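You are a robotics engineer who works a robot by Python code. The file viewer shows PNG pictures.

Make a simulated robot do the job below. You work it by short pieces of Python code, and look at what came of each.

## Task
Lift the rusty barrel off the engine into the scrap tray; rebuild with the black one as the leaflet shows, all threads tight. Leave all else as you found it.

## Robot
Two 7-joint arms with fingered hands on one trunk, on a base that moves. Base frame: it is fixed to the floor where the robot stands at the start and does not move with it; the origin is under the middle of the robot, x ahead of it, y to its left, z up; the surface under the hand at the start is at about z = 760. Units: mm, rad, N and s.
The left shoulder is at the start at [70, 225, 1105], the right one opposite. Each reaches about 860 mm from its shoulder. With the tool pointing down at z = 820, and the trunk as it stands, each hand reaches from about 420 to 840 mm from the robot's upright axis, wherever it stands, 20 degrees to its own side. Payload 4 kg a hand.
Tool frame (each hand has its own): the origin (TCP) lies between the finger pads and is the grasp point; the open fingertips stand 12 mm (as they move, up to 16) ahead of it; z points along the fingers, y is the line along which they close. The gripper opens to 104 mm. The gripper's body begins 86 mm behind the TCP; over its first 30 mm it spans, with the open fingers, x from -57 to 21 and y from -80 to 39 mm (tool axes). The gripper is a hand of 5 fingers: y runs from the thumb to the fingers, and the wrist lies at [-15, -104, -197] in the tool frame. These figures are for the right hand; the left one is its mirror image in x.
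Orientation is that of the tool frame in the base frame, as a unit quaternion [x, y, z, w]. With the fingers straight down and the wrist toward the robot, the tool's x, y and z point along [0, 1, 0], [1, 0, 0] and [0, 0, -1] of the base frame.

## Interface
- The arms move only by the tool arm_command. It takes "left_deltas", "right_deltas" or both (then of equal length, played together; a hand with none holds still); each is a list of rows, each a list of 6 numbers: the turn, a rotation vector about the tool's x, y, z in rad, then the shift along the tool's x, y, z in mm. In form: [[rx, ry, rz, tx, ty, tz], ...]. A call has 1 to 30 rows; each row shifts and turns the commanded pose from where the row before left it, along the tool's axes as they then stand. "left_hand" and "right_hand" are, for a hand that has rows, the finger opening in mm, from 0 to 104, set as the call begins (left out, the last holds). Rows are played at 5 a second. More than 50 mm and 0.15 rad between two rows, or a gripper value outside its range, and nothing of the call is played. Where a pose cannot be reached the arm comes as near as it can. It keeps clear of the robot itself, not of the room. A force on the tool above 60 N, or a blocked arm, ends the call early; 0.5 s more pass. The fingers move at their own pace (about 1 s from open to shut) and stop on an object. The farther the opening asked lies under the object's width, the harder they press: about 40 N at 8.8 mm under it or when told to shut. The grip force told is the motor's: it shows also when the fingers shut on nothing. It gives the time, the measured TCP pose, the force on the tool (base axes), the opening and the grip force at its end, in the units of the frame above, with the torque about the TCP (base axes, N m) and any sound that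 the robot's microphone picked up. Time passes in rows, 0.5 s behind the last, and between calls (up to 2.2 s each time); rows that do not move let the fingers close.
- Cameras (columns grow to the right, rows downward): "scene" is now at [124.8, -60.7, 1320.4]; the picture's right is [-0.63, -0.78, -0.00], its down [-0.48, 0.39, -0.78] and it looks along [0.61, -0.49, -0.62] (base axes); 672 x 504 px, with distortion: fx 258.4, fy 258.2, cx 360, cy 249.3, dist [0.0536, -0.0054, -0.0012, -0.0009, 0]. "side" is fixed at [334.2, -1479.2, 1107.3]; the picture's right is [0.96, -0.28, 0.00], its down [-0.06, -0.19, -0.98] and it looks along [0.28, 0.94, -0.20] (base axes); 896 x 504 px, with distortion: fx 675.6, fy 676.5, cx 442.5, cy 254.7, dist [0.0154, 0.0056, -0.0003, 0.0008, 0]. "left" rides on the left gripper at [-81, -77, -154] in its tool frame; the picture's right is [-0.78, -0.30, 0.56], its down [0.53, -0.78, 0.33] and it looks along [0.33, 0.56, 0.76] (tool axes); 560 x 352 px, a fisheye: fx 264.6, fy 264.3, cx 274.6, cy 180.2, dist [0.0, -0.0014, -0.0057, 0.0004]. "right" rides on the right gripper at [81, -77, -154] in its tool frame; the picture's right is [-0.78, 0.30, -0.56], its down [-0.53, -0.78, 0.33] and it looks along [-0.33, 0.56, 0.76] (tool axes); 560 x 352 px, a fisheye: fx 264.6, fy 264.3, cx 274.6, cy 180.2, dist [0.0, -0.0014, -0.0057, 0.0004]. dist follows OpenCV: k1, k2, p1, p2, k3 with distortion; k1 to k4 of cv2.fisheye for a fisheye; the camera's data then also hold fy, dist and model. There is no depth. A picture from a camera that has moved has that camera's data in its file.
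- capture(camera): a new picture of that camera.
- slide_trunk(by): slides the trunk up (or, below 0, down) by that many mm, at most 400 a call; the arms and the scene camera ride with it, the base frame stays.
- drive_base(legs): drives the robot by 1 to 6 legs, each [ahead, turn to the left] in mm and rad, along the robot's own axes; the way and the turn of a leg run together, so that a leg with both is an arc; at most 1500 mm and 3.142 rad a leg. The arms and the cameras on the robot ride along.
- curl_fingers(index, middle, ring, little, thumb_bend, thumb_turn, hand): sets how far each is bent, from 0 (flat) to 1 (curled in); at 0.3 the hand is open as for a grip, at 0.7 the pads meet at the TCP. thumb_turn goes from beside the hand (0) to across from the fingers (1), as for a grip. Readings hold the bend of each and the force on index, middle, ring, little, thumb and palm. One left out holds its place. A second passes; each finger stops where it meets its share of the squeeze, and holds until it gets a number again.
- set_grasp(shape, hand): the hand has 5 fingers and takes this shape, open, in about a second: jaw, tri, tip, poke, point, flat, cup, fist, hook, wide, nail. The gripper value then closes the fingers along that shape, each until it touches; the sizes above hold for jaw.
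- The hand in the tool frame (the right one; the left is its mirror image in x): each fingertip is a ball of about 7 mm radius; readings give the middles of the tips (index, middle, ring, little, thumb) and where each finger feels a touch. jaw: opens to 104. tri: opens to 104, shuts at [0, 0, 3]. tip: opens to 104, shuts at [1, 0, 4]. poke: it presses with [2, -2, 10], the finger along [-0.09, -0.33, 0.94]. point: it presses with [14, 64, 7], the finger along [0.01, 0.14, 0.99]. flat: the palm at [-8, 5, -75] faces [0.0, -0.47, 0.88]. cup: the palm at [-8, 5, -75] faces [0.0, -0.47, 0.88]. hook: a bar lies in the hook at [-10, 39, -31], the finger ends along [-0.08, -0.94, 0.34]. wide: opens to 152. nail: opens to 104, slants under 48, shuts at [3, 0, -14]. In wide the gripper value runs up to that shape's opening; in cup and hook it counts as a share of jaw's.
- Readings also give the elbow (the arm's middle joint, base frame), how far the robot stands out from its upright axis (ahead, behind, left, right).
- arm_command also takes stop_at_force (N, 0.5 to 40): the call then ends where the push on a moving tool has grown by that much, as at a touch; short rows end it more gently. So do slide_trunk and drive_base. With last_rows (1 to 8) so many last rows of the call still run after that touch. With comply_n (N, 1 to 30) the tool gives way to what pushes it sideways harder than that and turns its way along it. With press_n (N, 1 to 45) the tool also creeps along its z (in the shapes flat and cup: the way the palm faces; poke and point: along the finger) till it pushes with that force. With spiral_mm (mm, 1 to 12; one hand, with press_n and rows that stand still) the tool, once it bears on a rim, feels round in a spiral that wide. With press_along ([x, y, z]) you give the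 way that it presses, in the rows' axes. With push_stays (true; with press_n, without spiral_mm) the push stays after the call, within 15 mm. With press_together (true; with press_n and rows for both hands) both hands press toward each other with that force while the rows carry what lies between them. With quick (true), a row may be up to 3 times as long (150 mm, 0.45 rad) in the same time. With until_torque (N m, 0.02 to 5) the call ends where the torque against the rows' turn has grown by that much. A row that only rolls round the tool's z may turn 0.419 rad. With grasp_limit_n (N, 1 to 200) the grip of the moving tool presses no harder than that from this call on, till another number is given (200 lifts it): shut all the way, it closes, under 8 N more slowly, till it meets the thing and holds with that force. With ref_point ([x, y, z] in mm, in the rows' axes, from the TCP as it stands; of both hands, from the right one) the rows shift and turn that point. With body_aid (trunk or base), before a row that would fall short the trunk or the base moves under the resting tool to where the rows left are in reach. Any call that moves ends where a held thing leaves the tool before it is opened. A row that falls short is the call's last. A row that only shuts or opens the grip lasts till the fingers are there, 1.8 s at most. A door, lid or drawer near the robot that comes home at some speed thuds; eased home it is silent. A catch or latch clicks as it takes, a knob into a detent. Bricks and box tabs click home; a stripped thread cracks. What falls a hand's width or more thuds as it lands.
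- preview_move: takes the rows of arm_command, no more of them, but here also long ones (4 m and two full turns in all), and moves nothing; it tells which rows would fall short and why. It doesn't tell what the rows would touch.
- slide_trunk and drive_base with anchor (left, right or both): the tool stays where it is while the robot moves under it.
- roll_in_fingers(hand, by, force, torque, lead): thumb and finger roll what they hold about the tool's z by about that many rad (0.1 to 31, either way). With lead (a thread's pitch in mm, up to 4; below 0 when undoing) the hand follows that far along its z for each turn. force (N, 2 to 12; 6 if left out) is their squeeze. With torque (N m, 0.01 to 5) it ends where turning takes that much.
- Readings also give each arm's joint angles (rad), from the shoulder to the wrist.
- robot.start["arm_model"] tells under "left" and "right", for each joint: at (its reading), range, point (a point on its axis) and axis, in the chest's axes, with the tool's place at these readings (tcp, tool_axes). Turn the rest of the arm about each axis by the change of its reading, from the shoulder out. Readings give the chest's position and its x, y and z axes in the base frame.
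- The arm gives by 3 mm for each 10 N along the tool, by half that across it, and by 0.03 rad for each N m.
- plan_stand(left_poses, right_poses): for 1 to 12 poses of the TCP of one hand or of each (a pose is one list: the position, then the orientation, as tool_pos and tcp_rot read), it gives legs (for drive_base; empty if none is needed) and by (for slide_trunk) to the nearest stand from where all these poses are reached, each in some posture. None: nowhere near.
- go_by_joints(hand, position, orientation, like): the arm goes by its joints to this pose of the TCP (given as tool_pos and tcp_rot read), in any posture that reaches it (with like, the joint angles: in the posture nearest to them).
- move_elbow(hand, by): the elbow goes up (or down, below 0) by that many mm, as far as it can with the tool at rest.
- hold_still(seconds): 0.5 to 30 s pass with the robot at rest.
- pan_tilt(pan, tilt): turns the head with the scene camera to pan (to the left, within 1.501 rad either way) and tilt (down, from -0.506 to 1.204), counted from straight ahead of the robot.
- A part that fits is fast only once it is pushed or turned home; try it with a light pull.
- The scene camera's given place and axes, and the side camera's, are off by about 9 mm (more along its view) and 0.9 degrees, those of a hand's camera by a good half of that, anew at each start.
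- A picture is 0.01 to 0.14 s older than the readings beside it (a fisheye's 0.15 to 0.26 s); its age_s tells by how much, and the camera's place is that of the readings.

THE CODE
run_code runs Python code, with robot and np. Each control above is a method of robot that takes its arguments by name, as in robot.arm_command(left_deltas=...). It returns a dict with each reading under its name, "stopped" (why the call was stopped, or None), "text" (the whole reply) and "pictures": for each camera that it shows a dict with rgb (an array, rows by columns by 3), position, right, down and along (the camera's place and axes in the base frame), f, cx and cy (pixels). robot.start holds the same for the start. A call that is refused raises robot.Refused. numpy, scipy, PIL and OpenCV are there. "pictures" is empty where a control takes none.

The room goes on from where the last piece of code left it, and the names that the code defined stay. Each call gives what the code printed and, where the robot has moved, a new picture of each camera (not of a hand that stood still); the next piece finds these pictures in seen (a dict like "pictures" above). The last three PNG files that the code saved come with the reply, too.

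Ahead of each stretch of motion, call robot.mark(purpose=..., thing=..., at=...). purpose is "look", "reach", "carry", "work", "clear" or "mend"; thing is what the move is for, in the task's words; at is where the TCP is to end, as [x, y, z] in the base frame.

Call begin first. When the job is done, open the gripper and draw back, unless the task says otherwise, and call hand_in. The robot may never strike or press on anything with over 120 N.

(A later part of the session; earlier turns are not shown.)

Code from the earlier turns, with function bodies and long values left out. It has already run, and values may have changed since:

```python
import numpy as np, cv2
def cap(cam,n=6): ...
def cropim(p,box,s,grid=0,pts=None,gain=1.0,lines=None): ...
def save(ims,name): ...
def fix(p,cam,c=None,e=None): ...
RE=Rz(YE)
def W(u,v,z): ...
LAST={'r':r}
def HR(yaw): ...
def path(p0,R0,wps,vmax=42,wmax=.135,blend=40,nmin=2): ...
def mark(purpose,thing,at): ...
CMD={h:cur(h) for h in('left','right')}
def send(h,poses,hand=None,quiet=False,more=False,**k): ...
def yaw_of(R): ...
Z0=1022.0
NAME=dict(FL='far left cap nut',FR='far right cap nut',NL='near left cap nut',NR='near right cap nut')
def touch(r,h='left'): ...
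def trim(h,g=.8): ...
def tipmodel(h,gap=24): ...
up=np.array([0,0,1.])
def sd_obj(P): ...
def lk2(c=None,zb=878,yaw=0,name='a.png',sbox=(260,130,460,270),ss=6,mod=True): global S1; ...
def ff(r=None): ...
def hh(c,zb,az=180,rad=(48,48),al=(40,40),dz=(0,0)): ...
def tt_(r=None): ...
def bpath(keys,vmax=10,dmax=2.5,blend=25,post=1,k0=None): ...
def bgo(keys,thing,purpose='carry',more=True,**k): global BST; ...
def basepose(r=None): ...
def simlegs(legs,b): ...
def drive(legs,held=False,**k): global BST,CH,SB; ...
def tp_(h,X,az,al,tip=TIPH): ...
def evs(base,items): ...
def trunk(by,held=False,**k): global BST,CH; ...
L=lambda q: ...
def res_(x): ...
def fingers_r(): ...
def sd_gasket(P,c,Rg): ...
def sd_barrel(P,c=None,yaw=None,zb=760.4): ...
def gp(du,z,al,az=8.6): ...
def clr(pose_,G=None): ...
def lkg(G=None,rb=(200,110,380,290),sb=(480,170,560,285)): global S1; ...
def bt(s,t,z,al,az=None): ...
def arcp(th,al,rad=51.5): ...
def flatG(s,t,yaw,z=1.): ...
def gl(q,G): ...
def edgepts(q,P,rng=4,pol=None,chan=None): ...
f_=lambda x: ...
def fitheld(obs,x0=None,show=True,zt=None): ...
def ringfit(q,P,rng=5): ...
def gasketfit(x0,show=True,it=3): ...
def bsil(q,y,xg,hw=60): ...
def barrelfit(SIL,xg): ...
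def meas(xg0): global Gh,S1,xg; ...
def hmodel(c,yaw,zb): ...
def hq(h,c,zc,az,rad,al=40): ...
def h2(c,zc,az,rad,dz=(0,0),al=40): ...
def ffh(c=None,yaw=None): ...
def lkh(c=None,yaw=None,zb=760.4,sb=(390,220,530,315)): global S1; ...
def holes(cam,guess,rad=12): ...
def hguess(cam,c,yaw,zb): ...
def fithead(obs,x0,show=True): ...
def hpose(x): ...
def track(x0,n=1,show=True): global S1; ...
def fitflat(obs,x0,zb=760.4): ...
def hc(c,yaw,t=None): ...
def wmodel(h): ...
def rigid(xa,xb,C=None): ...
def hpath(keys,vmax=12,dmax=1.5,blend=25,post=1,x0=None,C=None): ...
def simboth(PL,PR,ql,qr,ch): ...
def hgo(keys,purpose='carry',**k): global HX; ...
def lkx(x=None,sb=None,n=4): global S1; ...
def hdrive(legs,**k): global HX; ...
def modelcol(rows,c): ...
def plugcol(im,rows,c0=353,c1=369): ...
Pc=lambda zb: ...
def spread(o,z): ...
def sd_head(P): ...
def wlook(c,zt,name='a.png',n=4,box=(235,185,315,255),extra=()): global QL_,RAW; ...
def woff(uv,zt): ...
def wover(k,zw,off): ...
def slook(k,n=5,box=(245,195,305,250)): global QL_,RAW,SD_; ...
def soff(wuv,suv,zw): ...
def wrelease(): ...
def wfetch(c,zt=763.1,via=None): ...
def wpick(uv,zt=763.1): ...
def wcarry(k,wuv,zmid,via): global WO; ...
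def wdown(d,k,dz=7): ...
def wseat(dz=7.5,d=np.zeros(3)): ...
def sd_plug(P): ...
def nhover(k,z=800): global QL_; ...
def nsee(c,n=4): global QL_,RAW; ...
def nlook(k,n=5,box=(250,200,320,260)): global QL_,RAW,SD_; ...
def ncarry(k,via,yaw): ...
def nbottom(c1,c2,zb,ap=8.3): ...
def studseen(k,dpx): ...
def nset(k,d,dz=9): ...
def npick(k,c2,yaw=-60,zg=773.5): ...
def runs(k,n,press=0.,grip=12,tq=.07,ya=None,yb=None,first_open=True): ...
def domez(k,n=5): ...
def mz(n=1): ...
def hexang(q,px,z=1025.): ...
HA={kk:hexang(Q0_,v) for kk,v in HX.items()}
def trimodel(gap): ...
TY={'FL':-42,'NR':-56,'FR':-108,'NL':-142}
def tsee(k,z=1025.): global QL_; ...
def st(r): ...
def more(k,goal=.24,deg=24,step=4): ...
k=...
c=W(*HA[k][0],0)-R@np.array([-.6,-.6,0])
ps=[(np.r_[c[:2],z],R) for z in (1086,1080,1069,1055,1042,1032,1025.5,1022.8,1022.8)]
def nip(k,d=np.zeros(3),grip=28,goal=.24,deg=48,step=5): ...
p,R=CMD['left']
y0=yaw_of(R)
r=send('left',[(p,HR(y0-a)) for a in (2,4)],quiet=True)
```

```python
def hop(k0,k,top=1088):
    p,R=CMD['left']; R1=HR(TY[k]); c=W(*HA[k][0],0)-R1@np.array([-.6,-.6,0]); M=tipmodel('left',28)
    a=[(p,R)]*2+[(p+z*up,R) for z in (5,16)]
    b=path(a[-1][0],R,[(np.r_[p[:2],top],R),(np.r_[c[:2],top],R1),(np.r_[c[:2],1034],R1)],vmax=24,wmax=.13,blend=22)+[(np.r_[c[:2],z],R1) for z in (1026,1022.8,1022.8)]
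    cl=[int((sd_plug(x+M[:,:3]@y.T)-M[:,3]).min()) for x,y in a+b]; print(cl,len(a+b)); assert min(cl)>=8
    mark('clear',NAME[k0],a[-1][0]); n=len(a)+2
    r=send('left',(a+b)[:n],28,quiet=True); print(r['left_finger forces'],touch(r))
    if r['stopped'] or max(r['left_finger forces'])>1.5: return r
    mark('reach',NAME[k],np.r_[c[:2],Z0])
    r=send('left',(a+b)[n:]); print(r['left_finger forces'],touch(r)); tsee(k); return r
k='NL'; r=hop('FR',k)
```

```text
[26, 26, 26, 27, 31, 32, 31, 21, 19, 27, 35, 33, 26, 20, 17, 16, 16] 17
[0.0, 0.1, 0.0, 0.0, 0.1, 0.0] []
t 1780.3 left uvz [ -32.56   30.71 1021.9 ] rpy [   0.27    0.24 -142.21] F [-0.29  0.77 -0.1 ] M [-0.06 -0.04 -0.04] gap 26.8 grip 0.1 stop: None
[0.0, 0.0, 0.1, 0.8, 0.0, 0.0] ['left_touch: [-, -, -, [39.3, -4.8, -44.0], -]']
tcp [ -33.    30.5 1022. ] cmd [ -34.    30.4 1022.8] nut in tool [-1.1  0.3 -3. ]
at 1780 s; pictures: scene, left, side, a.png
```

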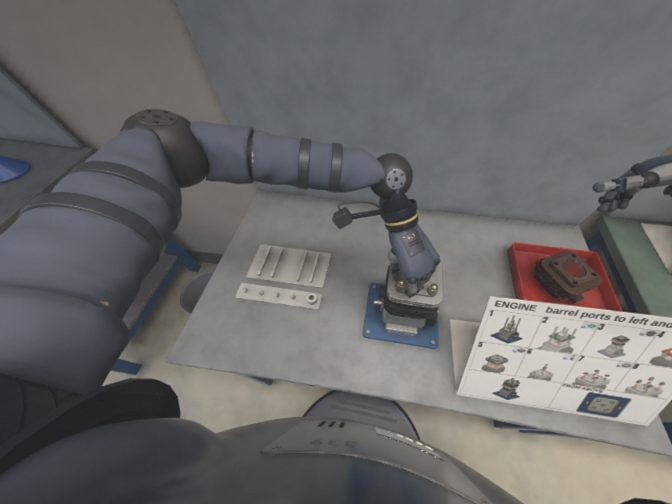

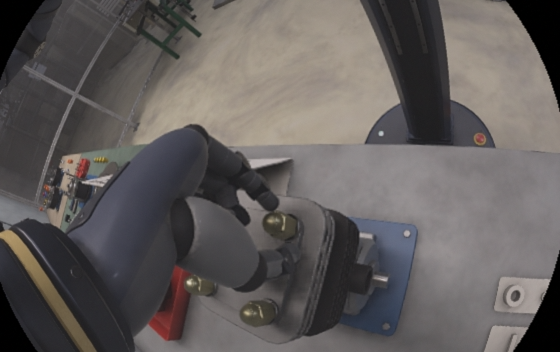

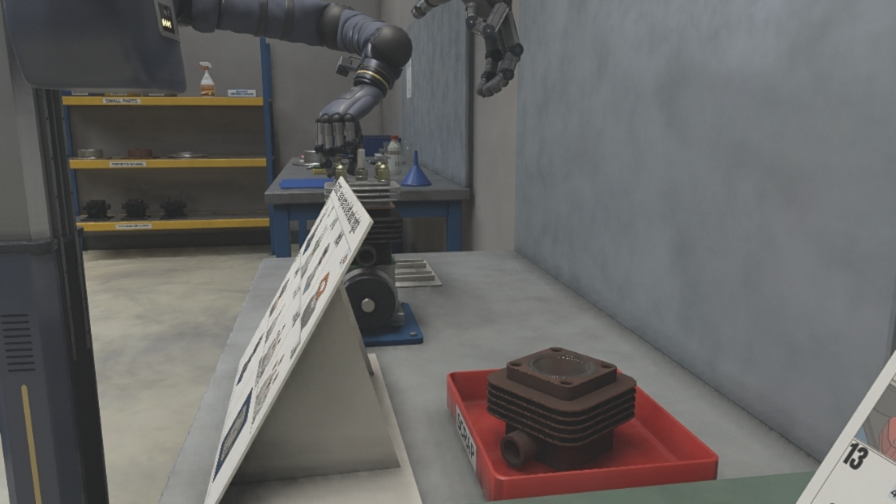

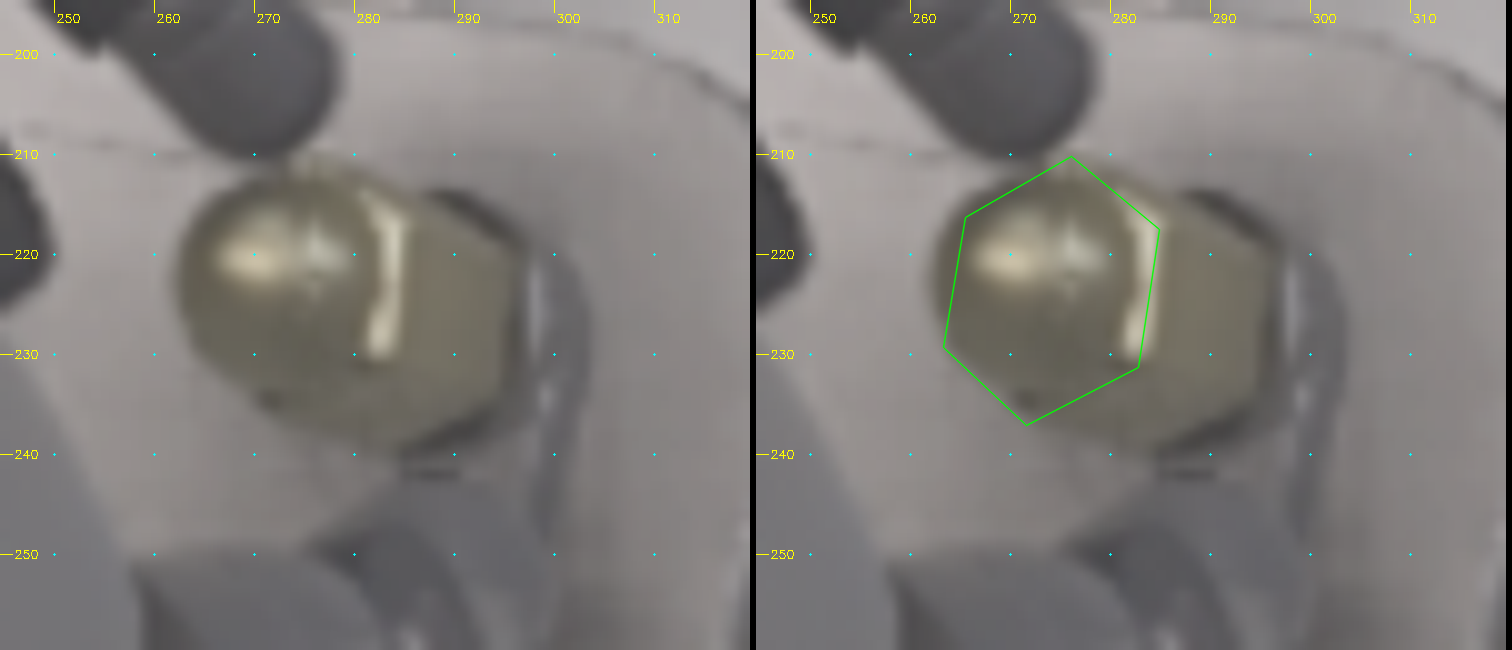

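```python
def more(k,goal=.24,deg=24,step=4):
    p,R=CMD['left']; y0=yaw_of(R); r=LAST['r']; x0=r['left_fingertips'][4][0]; a=0; best=r['left_moment'][2]
    while a<deg:
        s=step*(2 if a==0 else 1 if best<goal-.06 else .7)
        r=send('left',[(p,HR(y0-a-s*t)) for t in (.5,1)],quiet=True); a+=s; st(r); m=r['left_moment'][2]
        if max(r['left_finger forces'][1:4])>2: print('touch',touch(r)); break
        if m>=goal: print('goal'); break
        if r['stopped'] or np.hypot(*r['left_ft_force'][:2])>7 or r['left_fingertips'][4][0]>max(x0,0)+2.5: print('drift'); break
        if m<best-.08: print('slip'); break
        best=max(best,m)
    return r
r=nip(k,RE@np.array([-.4,0,1.2]),goal=.245,deg=46); print(touch(r)); tsee(k)
```

```text
yaw -142.2 Mz -0.02 F [ 0.1 -0.7 -0.7] ff [19.9, 0.0, 19.8] tips [[-1.5, 12.4, 3.0], [8.5, -3.9, -48.7], [-0.1, -13.6, 3.4]] z 1022.4 []
yaw -142.2 Mz -0.01 F [0.6 1.7 0.3] ff [26.8, 0.0, 25.9] tips [[-1.5, 12.4, 3.0], [7.7, -2.0, -55.7], [0.0, -12.8, 2.6]] z 1022.3 []
yaw -151.7 Mz 0.11 F [0.7 0.2 1.2] ff [25.7, 0.0, 25.5] tips [[-1.5, 12.4, 3.0], [8.0, -1.5, -59.6], [-3.5, -12.7, 3.4]] z 1021.8 []
yaw -157.0 Mz 0.11 F [ 1.4 -0.9  2.5] ff [25.8, 0.1, 26.4] tips [[-1.5, 12.4, 3.0], [8.0, -1.5, -59.6], [-3.5, -12.7, 3.4]] z 1022.0 []
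yaw -161.8 Mz 0.15 F [ 2.  -0.4  3.7] ff [26.6, 0.0, 26.7] tips [[-1.5, 12.4, 3.0], [8.0, -1.5, -59.6], [-3.5, -12.7, 3.4]] z 1022.0 []
yaw -166.8 Mz 0.15 F [ 1.2 -1.6  5.4] ff [26.2, 0.0, 26.7] tips [[-1.5, 12.4, 3.0], [8.0, -1.5, -59.6], [-3.5, -12.7, 3.4]] z 1022.6 []
yaw -171.9 Mz 0.22 F [ 2.4 -0.5  3. ] ff [27.4, 0.0, 27.4] tips [[-1.5, 12.4, 3.0], [8.0, -1.5, -59.6], [-3.5, -12.7, 3.4]] z 1022.6 []
yaw -175.2 Mz 0.26 F [3.4 0.3 2.7] ff [28.2, 0.1, 26.9] tips [[-1.5, 12.4, 3.0], [8.0, -1.5, -59.6], [-3.5, -12.7, 3.4]] z 1022.6 []
goal
['left_touch: [[-1.6, 8.6, 3.7], -, -, -, [-1.0, -9.4, 3.3]]']
tcp [ -33.2   29.  1022.8] cmd [ -34.4   30.4 1024. ] nut in tool [-2.2  0.5 -2.2]
at 1787 s; pictures: scene, left, side, a.png
```

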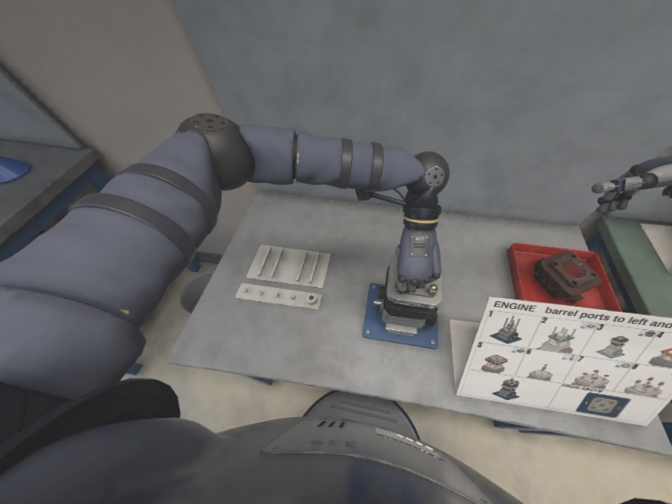

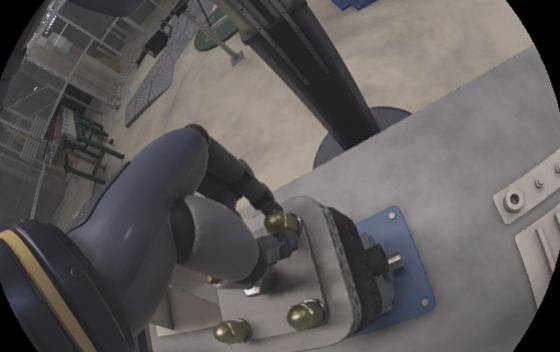

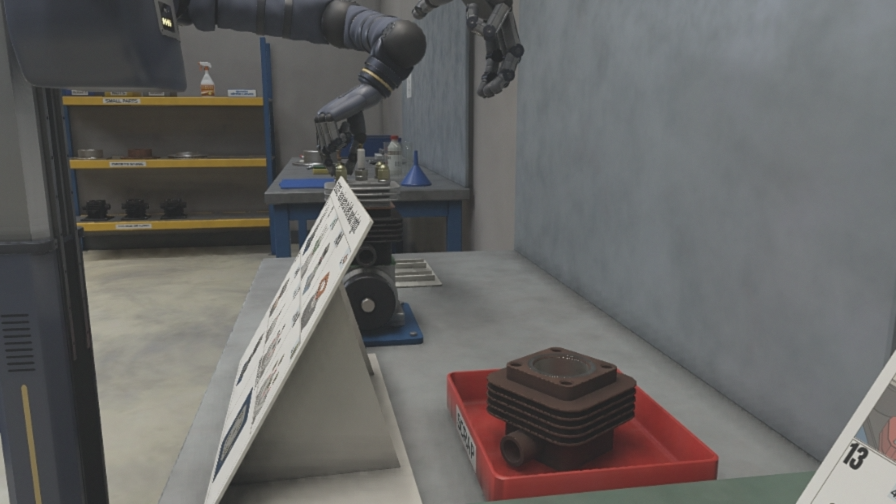

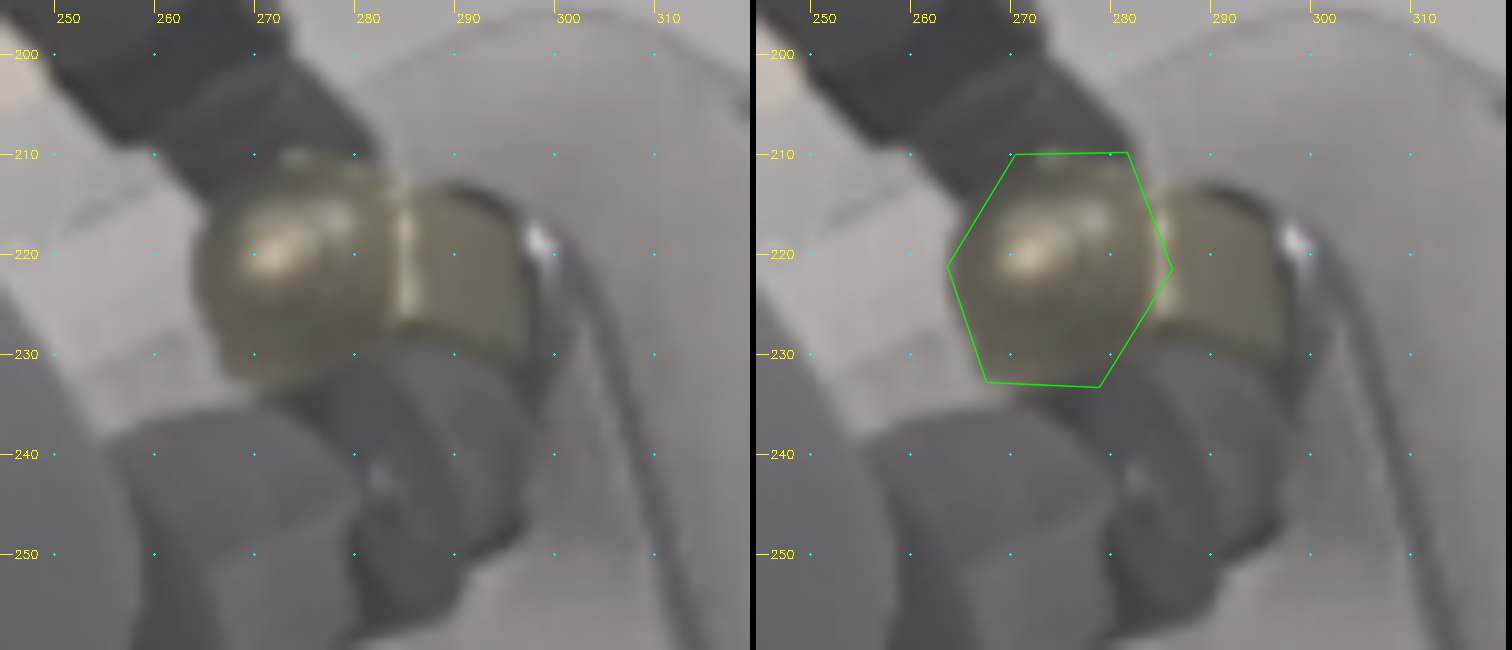

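```python
TY['NR']=-63; TY['FL']=-52
def hop(k0,k,top=1086,via=None,ze=1023.8):
    p,R=CMD['left']; R1=HR(TY[k]); c=W(*HA[k][0],0)-R1@np.array([-.6,-.6,0]); M=tipmodel('left',28)
    a=[(p,R)]*2+[(p+z*up,R) for z in (5,16)]
    b=path(a[-1][0],R,[(np.r_[p[:2],top],R)]+(via or [])+[(np.r_[c[:2],top],R1),(np.r_[c[:2],1035],R1)],vmax=24,wmax=.14,blend=22)+[(np.r_[c[:2],z],R1) for z in (1027,ze,ze)]
    cl=[int((sd_plug(x+M[:,:3]@y.T)-M[:,3]).min()) for x,y in a+b]; print(cl,len(a+b)); assert min(cl)>=8
    mark('clear',NAME[k0],a[-1][0]); n=len(a)+2
    r=send('left',(a+b)[:n],28,quiet=True); print(r['left_finger forces'],touch(r))
    if r['stopped'] or max(r['left_finger forces'])>1.5: return r
    mark('reach',NAME[k],np.r_[c[:2],Z0])
    r=send('left',(a+b)[n:]); print(r['left_finger forces'],touch(r)); tsee(k); return r
k='NR'; r=hop('NL',k)
```

```text
[16, 16, 16, 19, 21, 24, 28, 28, 27, 26, 25, 24, 24, 24, 24, 25, 27, 29, 31, 34, 36, 31, 29, 26, 21, 18, 18] 27
[0.0, 0.0, 0.0, 0.0, 0.1, 0.0] []
t 1795.4 left uvz [ -32.8   -35.42 1022.3 ] rpy [  0.18   0.19 -63.08] F [-0.45 -0.45  0.  ] M [ 0.01 -0.03  0.04] gap 27.9 grip 0.1 stop: None
[0.0, 0.0, 0.0, 0.0, 0.1, 0.1] []
tcp [ -32.4  -36.2 1022.7] cmd [ -33.3  -34.7 1023.8] nut in tool [-0.7 -2.4 -2.3]
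at 1795 s; pictures: scene, left, side, a.png
```

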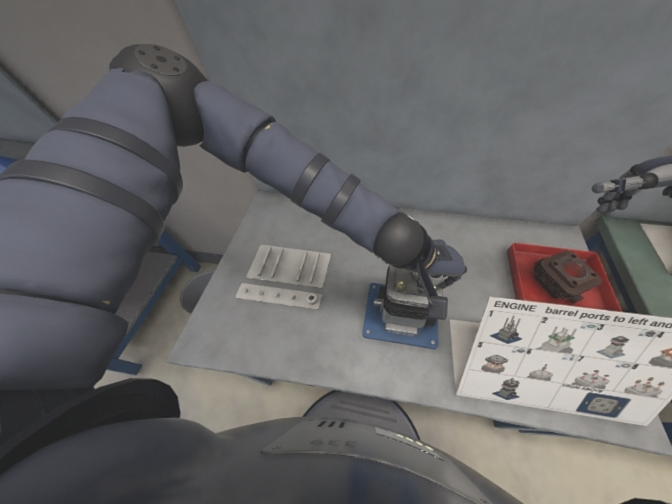

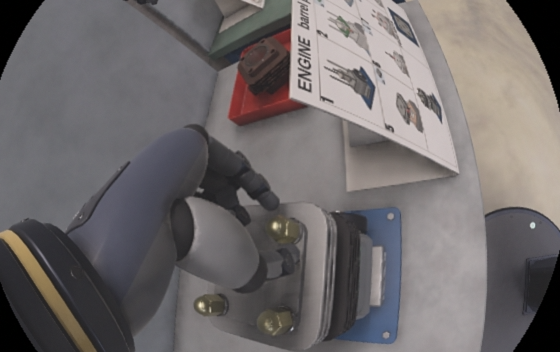

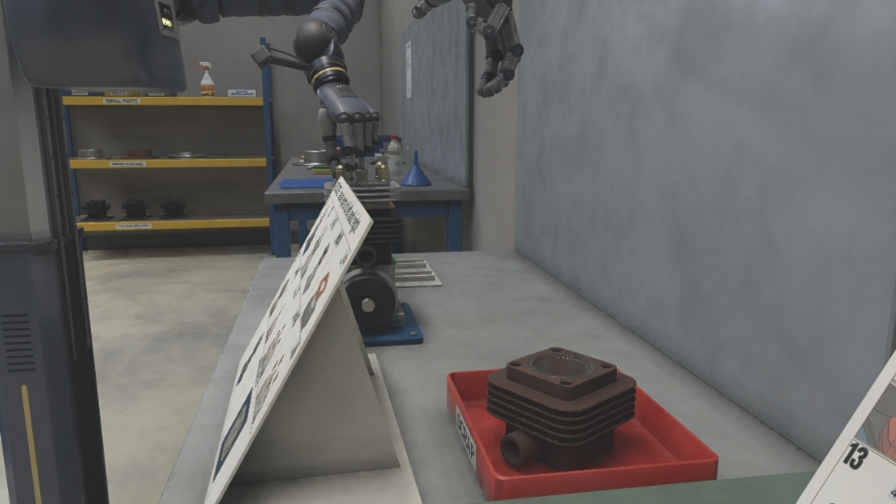

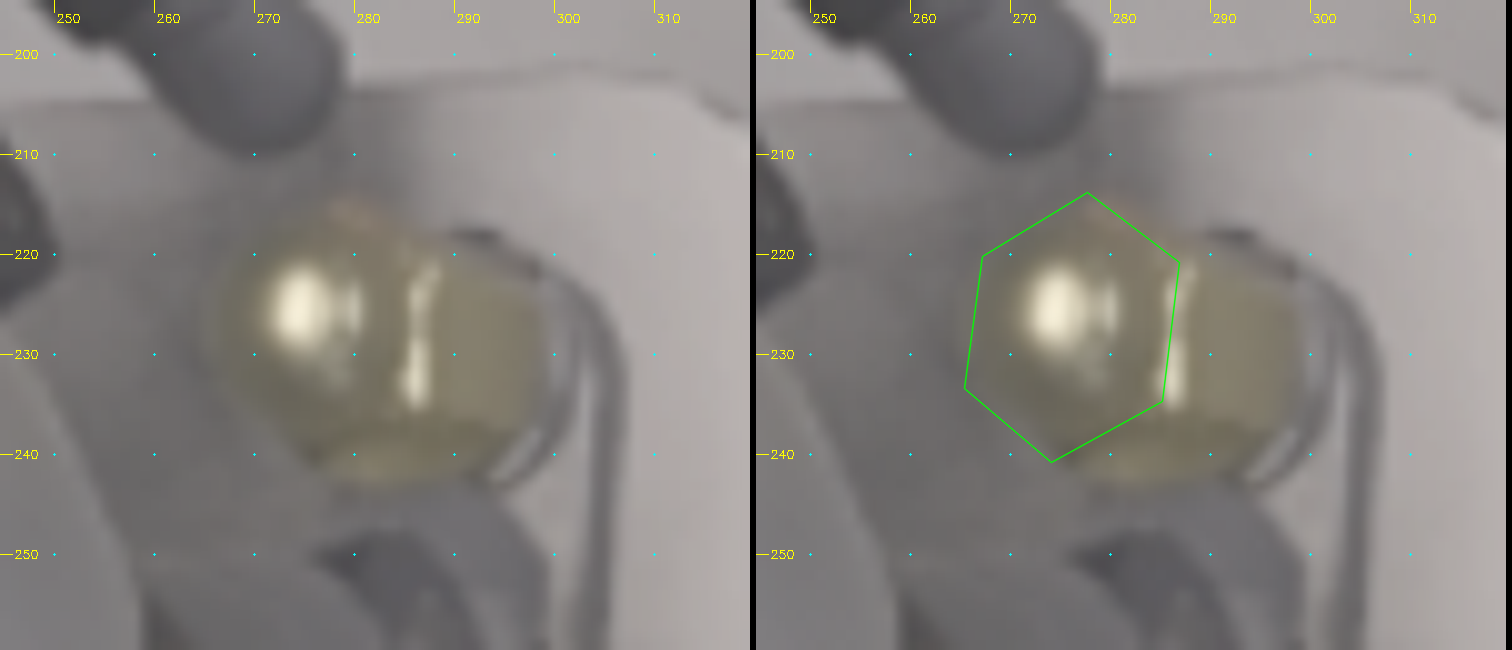

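```python
r=nip(k,CMD['left'][1]@np.array([-1.,-1.8,0]),goal=.245,deg=40); print(touch(r)); tsee(k)
```

```text
yaw -63.1 Mz 0.0 F [ 0.2  2.4 -0. ] ff [11.7, 0.1, 9.2] tips [[-1.3, 11.8, 5.5], [8.9, -3.9, -47.3], [-0.1, -13.6, 2.5]] z 1022.9 []
yaw -63.1 Mz 0.0 F [ 0.8  0.6 -0.4] ff [27.3, 0.1, 26.1] tips [[-0.5, 12.7, 3.8], [7.5, -2.8, -56.4], [0.5, -12.9, 2.0]] z 1022.6 []
yaw -73.0 Mz 0.04 F [ 2.   2.6 -0.6] ff [28.0, 0.0, 26.1] tips [[-0.5, 12.7, 3.8], [8.5, -1.7, -59.3], [-2.9, -13.1, 2.0]] z 1021.6 []
yaw -77.7 Mz 0.08 F [ 3.7 -0.4 -0.4] ff [27.9, 0.0, 26.9] tips [[-0.5, 12.7, 3.8], [8.5, -1.7, -59.3], [-4.7, -12.5, 1.9]] z 1021.6 []
yaw -82.6 Mz 0.18 F [4.1 1.1 0.5] ff [29.7, 0.1, 27.8] tips [[-0.5, 12.7, 3.8], [8.5, -1.7, -59.3], [-5.1, -12.3, 2.3]] z 1021.5 []
yaw -87.5 Mz 0.24 F [2.7 0.1 0.8] ff [30.3, 0.0, 28.7] tips [[-0.5, 12.7, 3.8], [7.4, -3.1, -58.8], [-5.1, -12.3, 2.3]] z 1021.0 []
yaw -90.9 Mz 0.26 F [ 2.9 -0.9 -0.5] ff [29.1, 0.0, 29.2] tips [[-0.5, 12.7, 3.8], [7.4, -3.1, -58.8], [-5.1, -12.3, 2.3]] z 1021.0 []
goal
['left_touch: [[-1.4, 9.0, 4.1], -, -, -, [-3.3, -8.8, 2.1]]']
tcp [ -32.6  -35.8 1021.8] cmd [ -35.   -33.5 1023.8] nut in tool [-1.5 -1.3 -3.2]
at 1801 s; pictures: scene, left, side, a.png
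```

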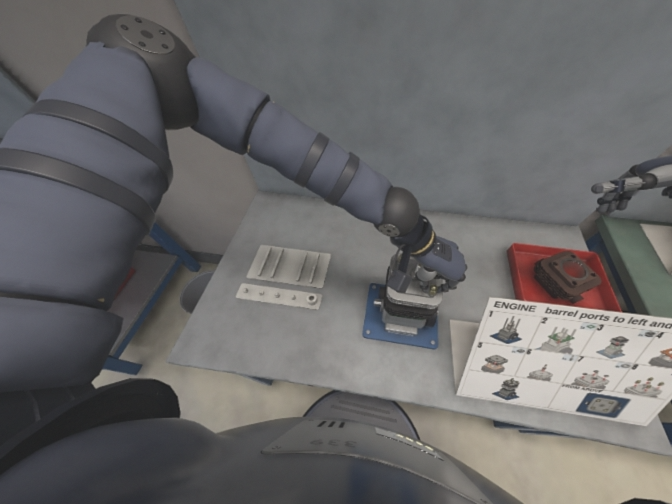

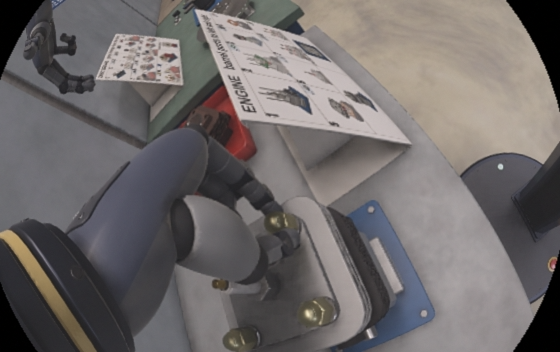

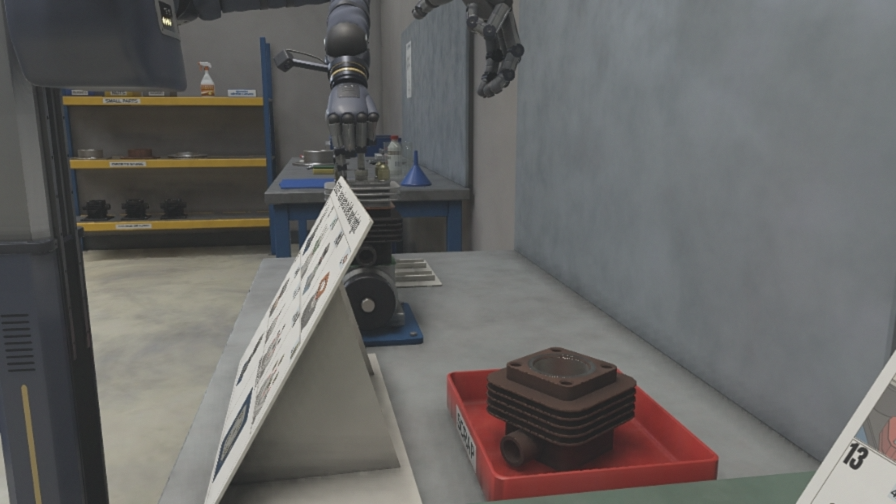

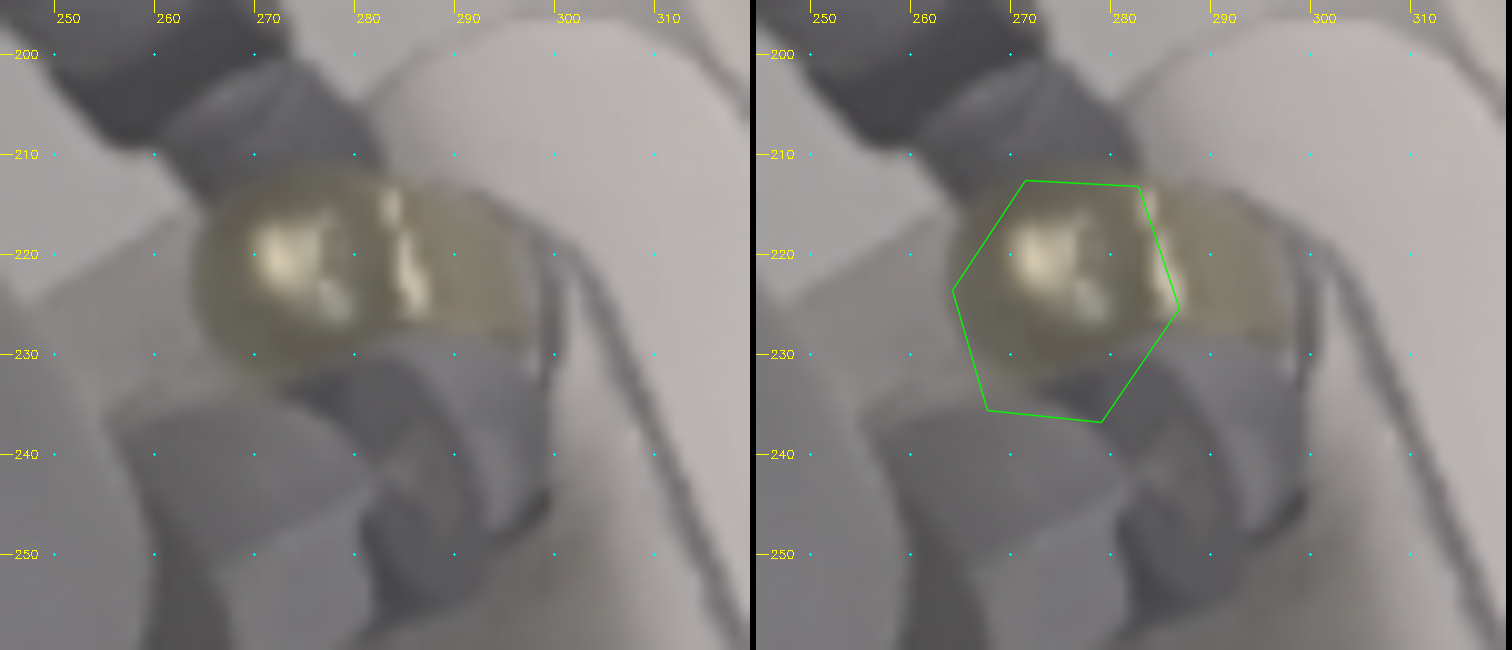

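```python
k='FL'; r=hop('NR',k,top=1088)
```

```text
[16, 16, 16, 19, 22, 24, 25, 20, 19, 18, 27, 36, 34, 31, 29, 28, 28, 28] 18
[0.0, 0.0, 0.0, 0.0, 0.0, 0.0] []
t 1806.3 left uvz [  33.36   31.45 1023.1 ] rpy [  0.13  -0.3  -52.12] F [0.56 0.36 0.1 ] M [-0.02 -0.01  0.02] gap 29.8 grip 0.0 stop: None
[0.1, 0.1, 0.0, 0.0, 0.0, 0.1] []
tcp [  33.3   31.  1022.6] cmd [  32.9   30.9 1023.8] nut in tool [-0.9 -0.8 -2.4]
at 1806 s; pictures: scene, left, side, a.png
```

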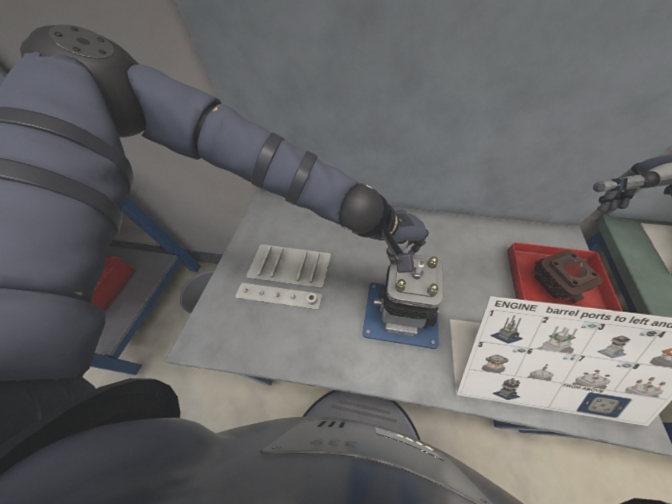

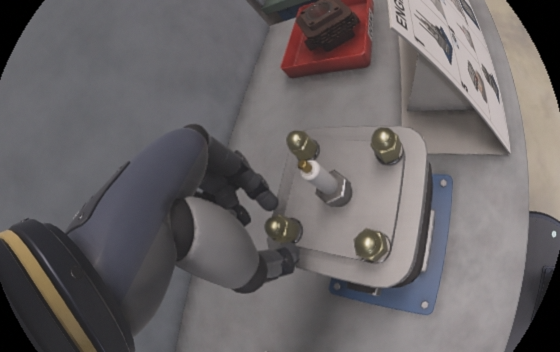

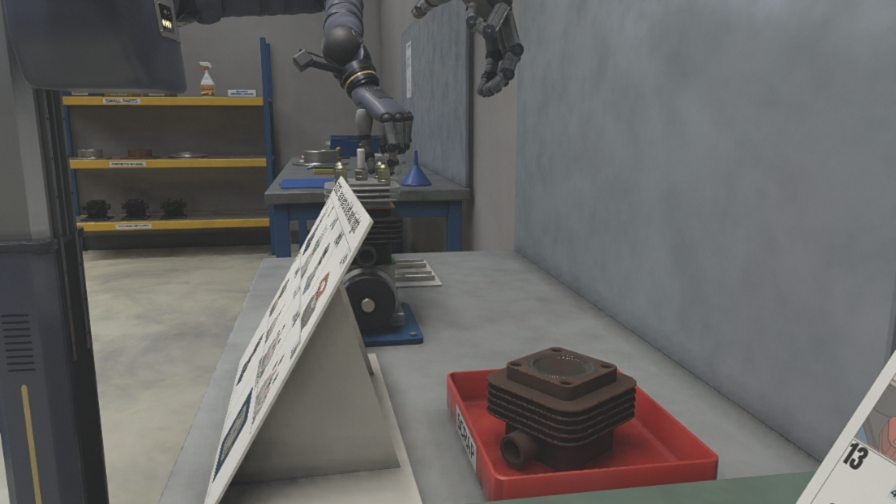

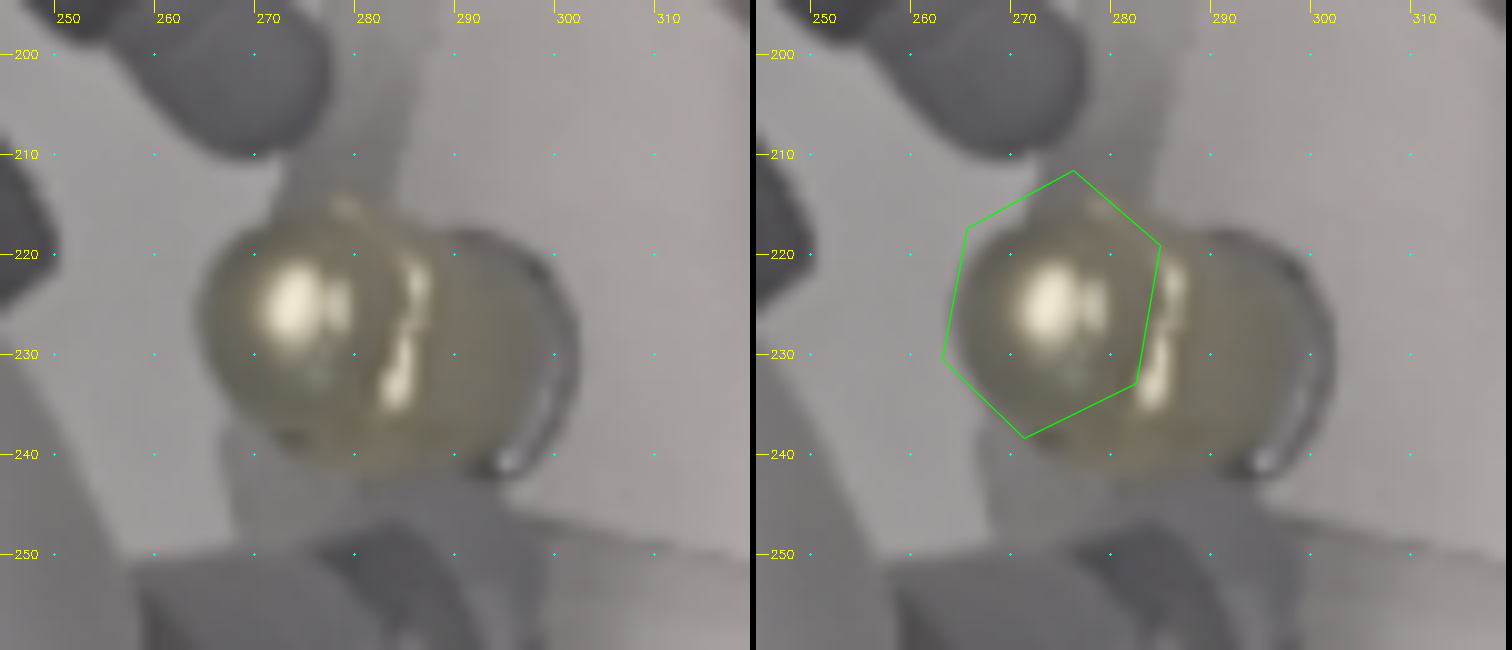

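```python
r=nip(k,CMD['left'][1]@np.array([-.8,-1.6,0]),goal=.245,deg=38); print(touch(r)); tsee(k)
```

```text
yaw -52.1 Mz 0.0 F [ 0.   1.1 -0.8] ff [2.0, 0.0, 0.8] tips [[-0.3, 14.1, 3.6], [8.2, -3.9, -47.4], [0.5, -16.3, 3.1]] z 1024.4 []
yaw -52.1 Mz 0.0 F [ 0.3  1.7 -0.5] ff [27.0, 0.1, 26.1] tips [[-1.3, 12.3, 3.2], [8.1, -3.7, -56.0], [0.2, -13.0, 0.6]] z 1023.9 []
yaw -61.8 Mz 0.02 F [0.7 2.6 0.2] ff [27.9, 0.0, 25.9] tips [[-1.3, 12.3, 3.2], [8.5, -3.6, -57.7], [-2.8, -13.1, 1.8]] z 1023.2 []
yaw -66.8 Mz 0.04 F [ 2.2  1.1 -1.7] ff [26.7, 0.1, 26.3] tips [[-1.3, 12.3, 3.2], [8.0, -2.2, -58.0], [-4.0, -12.5, 2.2]] z 1022.9 []
yaw -71.7 Mz 0.11 F [ 2.3  0.7 -1.9] ff [27.8, 0.1, 26.1] tips [[-1.3, 12.3, 3.2], [7.9, -2.4, -58.1], [-6.1, -12.5, 1.6]] z 1022.8 []
yaw -76.4 Mz 0.22 F [ 2.1  1.1 -2.2] ff [28.9, 0.0, 27.7] tips [[-1.3, 12.3, 3.2], [7.9, -2.4, -58.1], [-6.1, -12.5, 1.6]] z 1022.9 []
yaw -80.3 Mz 0.25 F [ 2.  -1.  -1.3] ff [28.8, 0.1, 28.8] tips [[-1.3, 12.3, 3.2], [7.9, -2.4, -58.1], [-6.1, -12.5, 1.6]] z 1022.9 []
goal
['left_touch: [[-2.7, 9.2, 3.3], -, -, -, [-2.3, -9.2, 1.9]]']
tcp [  31.9   30.7 1023.2] cmd [  31.3   31.7 1023.8] nut in tool [ 0.3 -0.3 -1.8]
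at 1812 s; pictures: scene, left, side, a.png
```

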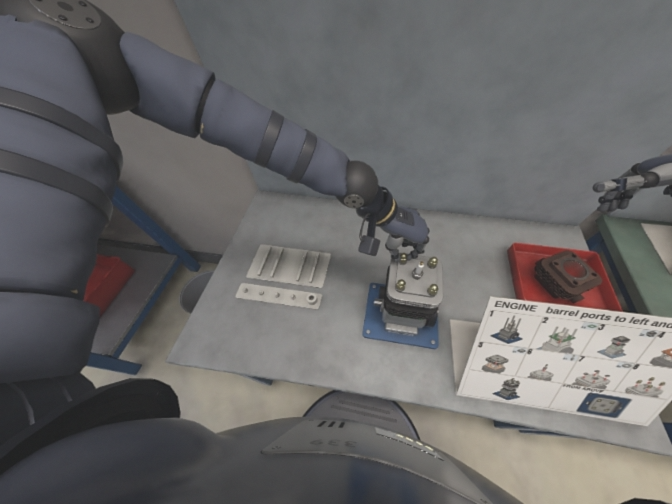

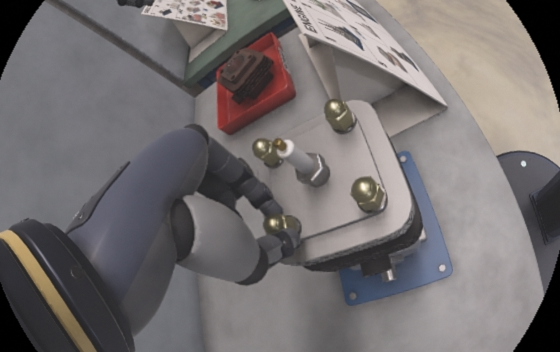

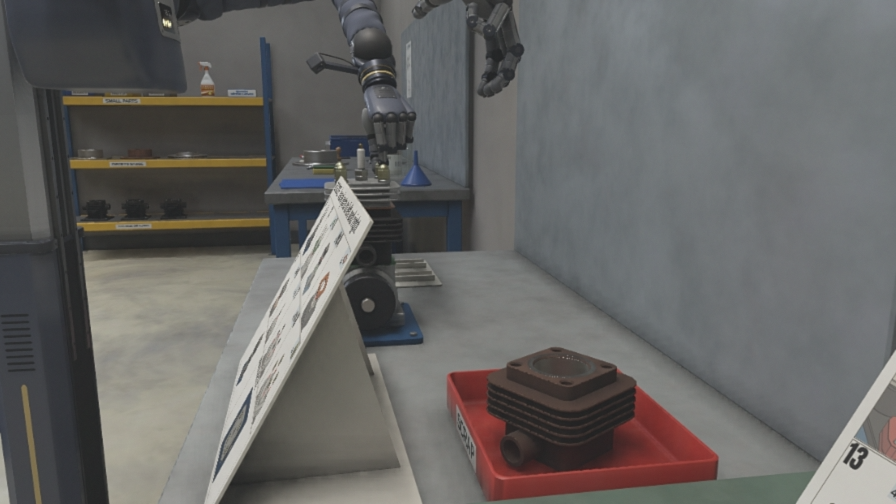

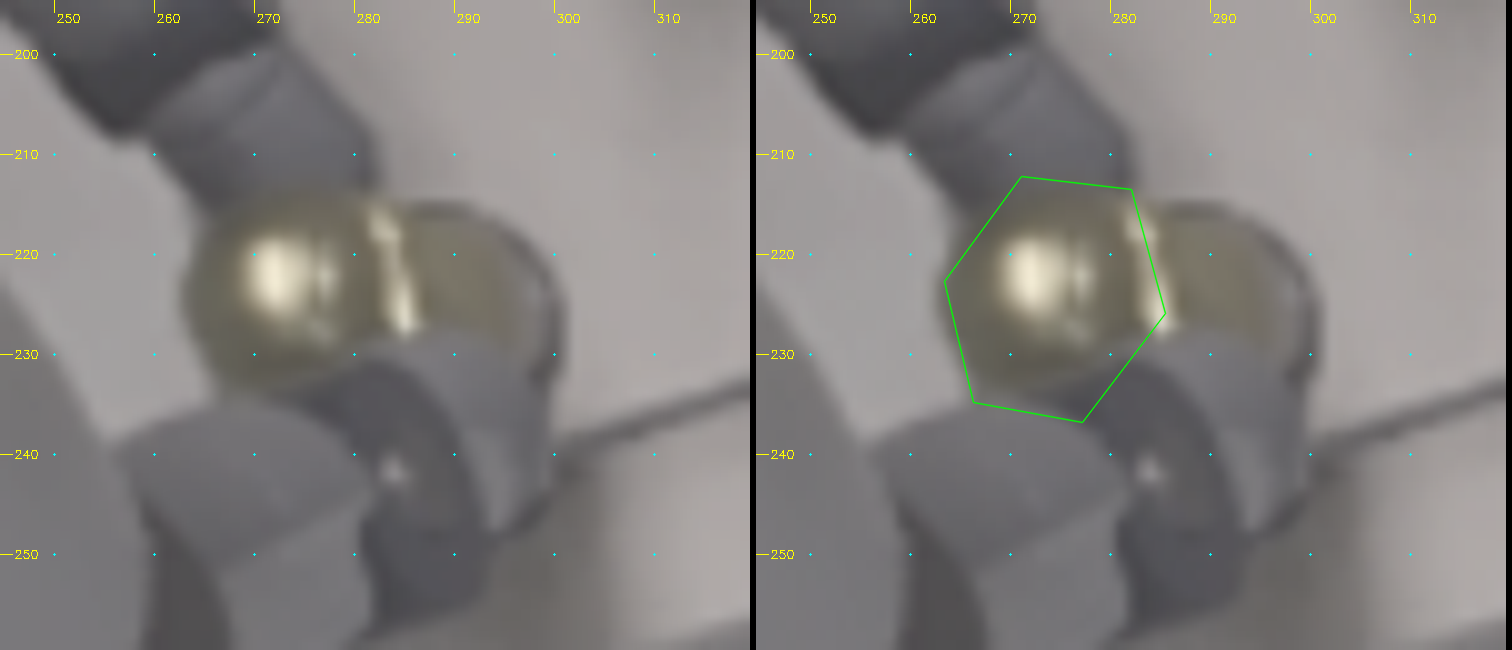

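```python
p,R=CMD['left']; M=tipmodel('left',30); end=W(-10,210,1130)
a=[(p,R)]*2+[(p+z*up,R) for z in (5,16,34)]
mark('clear',NAME['FL'],end)
r=send('left',a,30,quiet=True); print(r['left_finger forces'],touch(r))
if not r['stopped'] and max(r['left_finger forces'])<1.5:
    b=path(a[-1][0],R,[(W(30,60,1100),HR(-76)),(end,HR(-62))],vmax=35,wmax=.12,blend=40)
    print([int((sd_plug(x+M[:,:3]@y.T)-M[:,3]).min()) for x,y in b])
    r=send('left',b,80,more=True)
L=fix(cap('left',8),'left'); S=fix(cap('side',8),'side'); C=fix(cap('scene',8),'scene')
save([cropim(S,(310,135,450,355),4,0,None,1.2),cropim(C,(350,235,455,360),7,0,None,1.2)],'a.png')
save([cropim(L,(200,0,480,260),4,0,None,1.2)],'b.png')
```

```text
[0.0, 0.0, 0.0, 0.1, 0.1, 0.0] []
[27, 44, 67, 91, 119, 148, 171, 183]
t 1816.7 left uvz [  -7.38  209.05 1128.2 ] rpy [ -0.29  -0.15 -62.14] F [-0.21  0.08 -0.2 ] M [-0.01  0.01  0.  ] gap 82.7 grip 0.1 stop: None
    ff [0.0, 0.0, 0.0, 0.0, 0.0, 0.1] tips [-0.3, 47.1, 4.4] [0.2, -47.8, 2.8] q [2.08, 1.11, -2.15, 2.316, 1.576, -0.695, 0.134] elbow [-178.52  580.01 1395.3 ] chest z 1326.0 ['f: [3.491, -2.443]']
at 1817 s; pictures: scene, left, side, a.png, b.png
```

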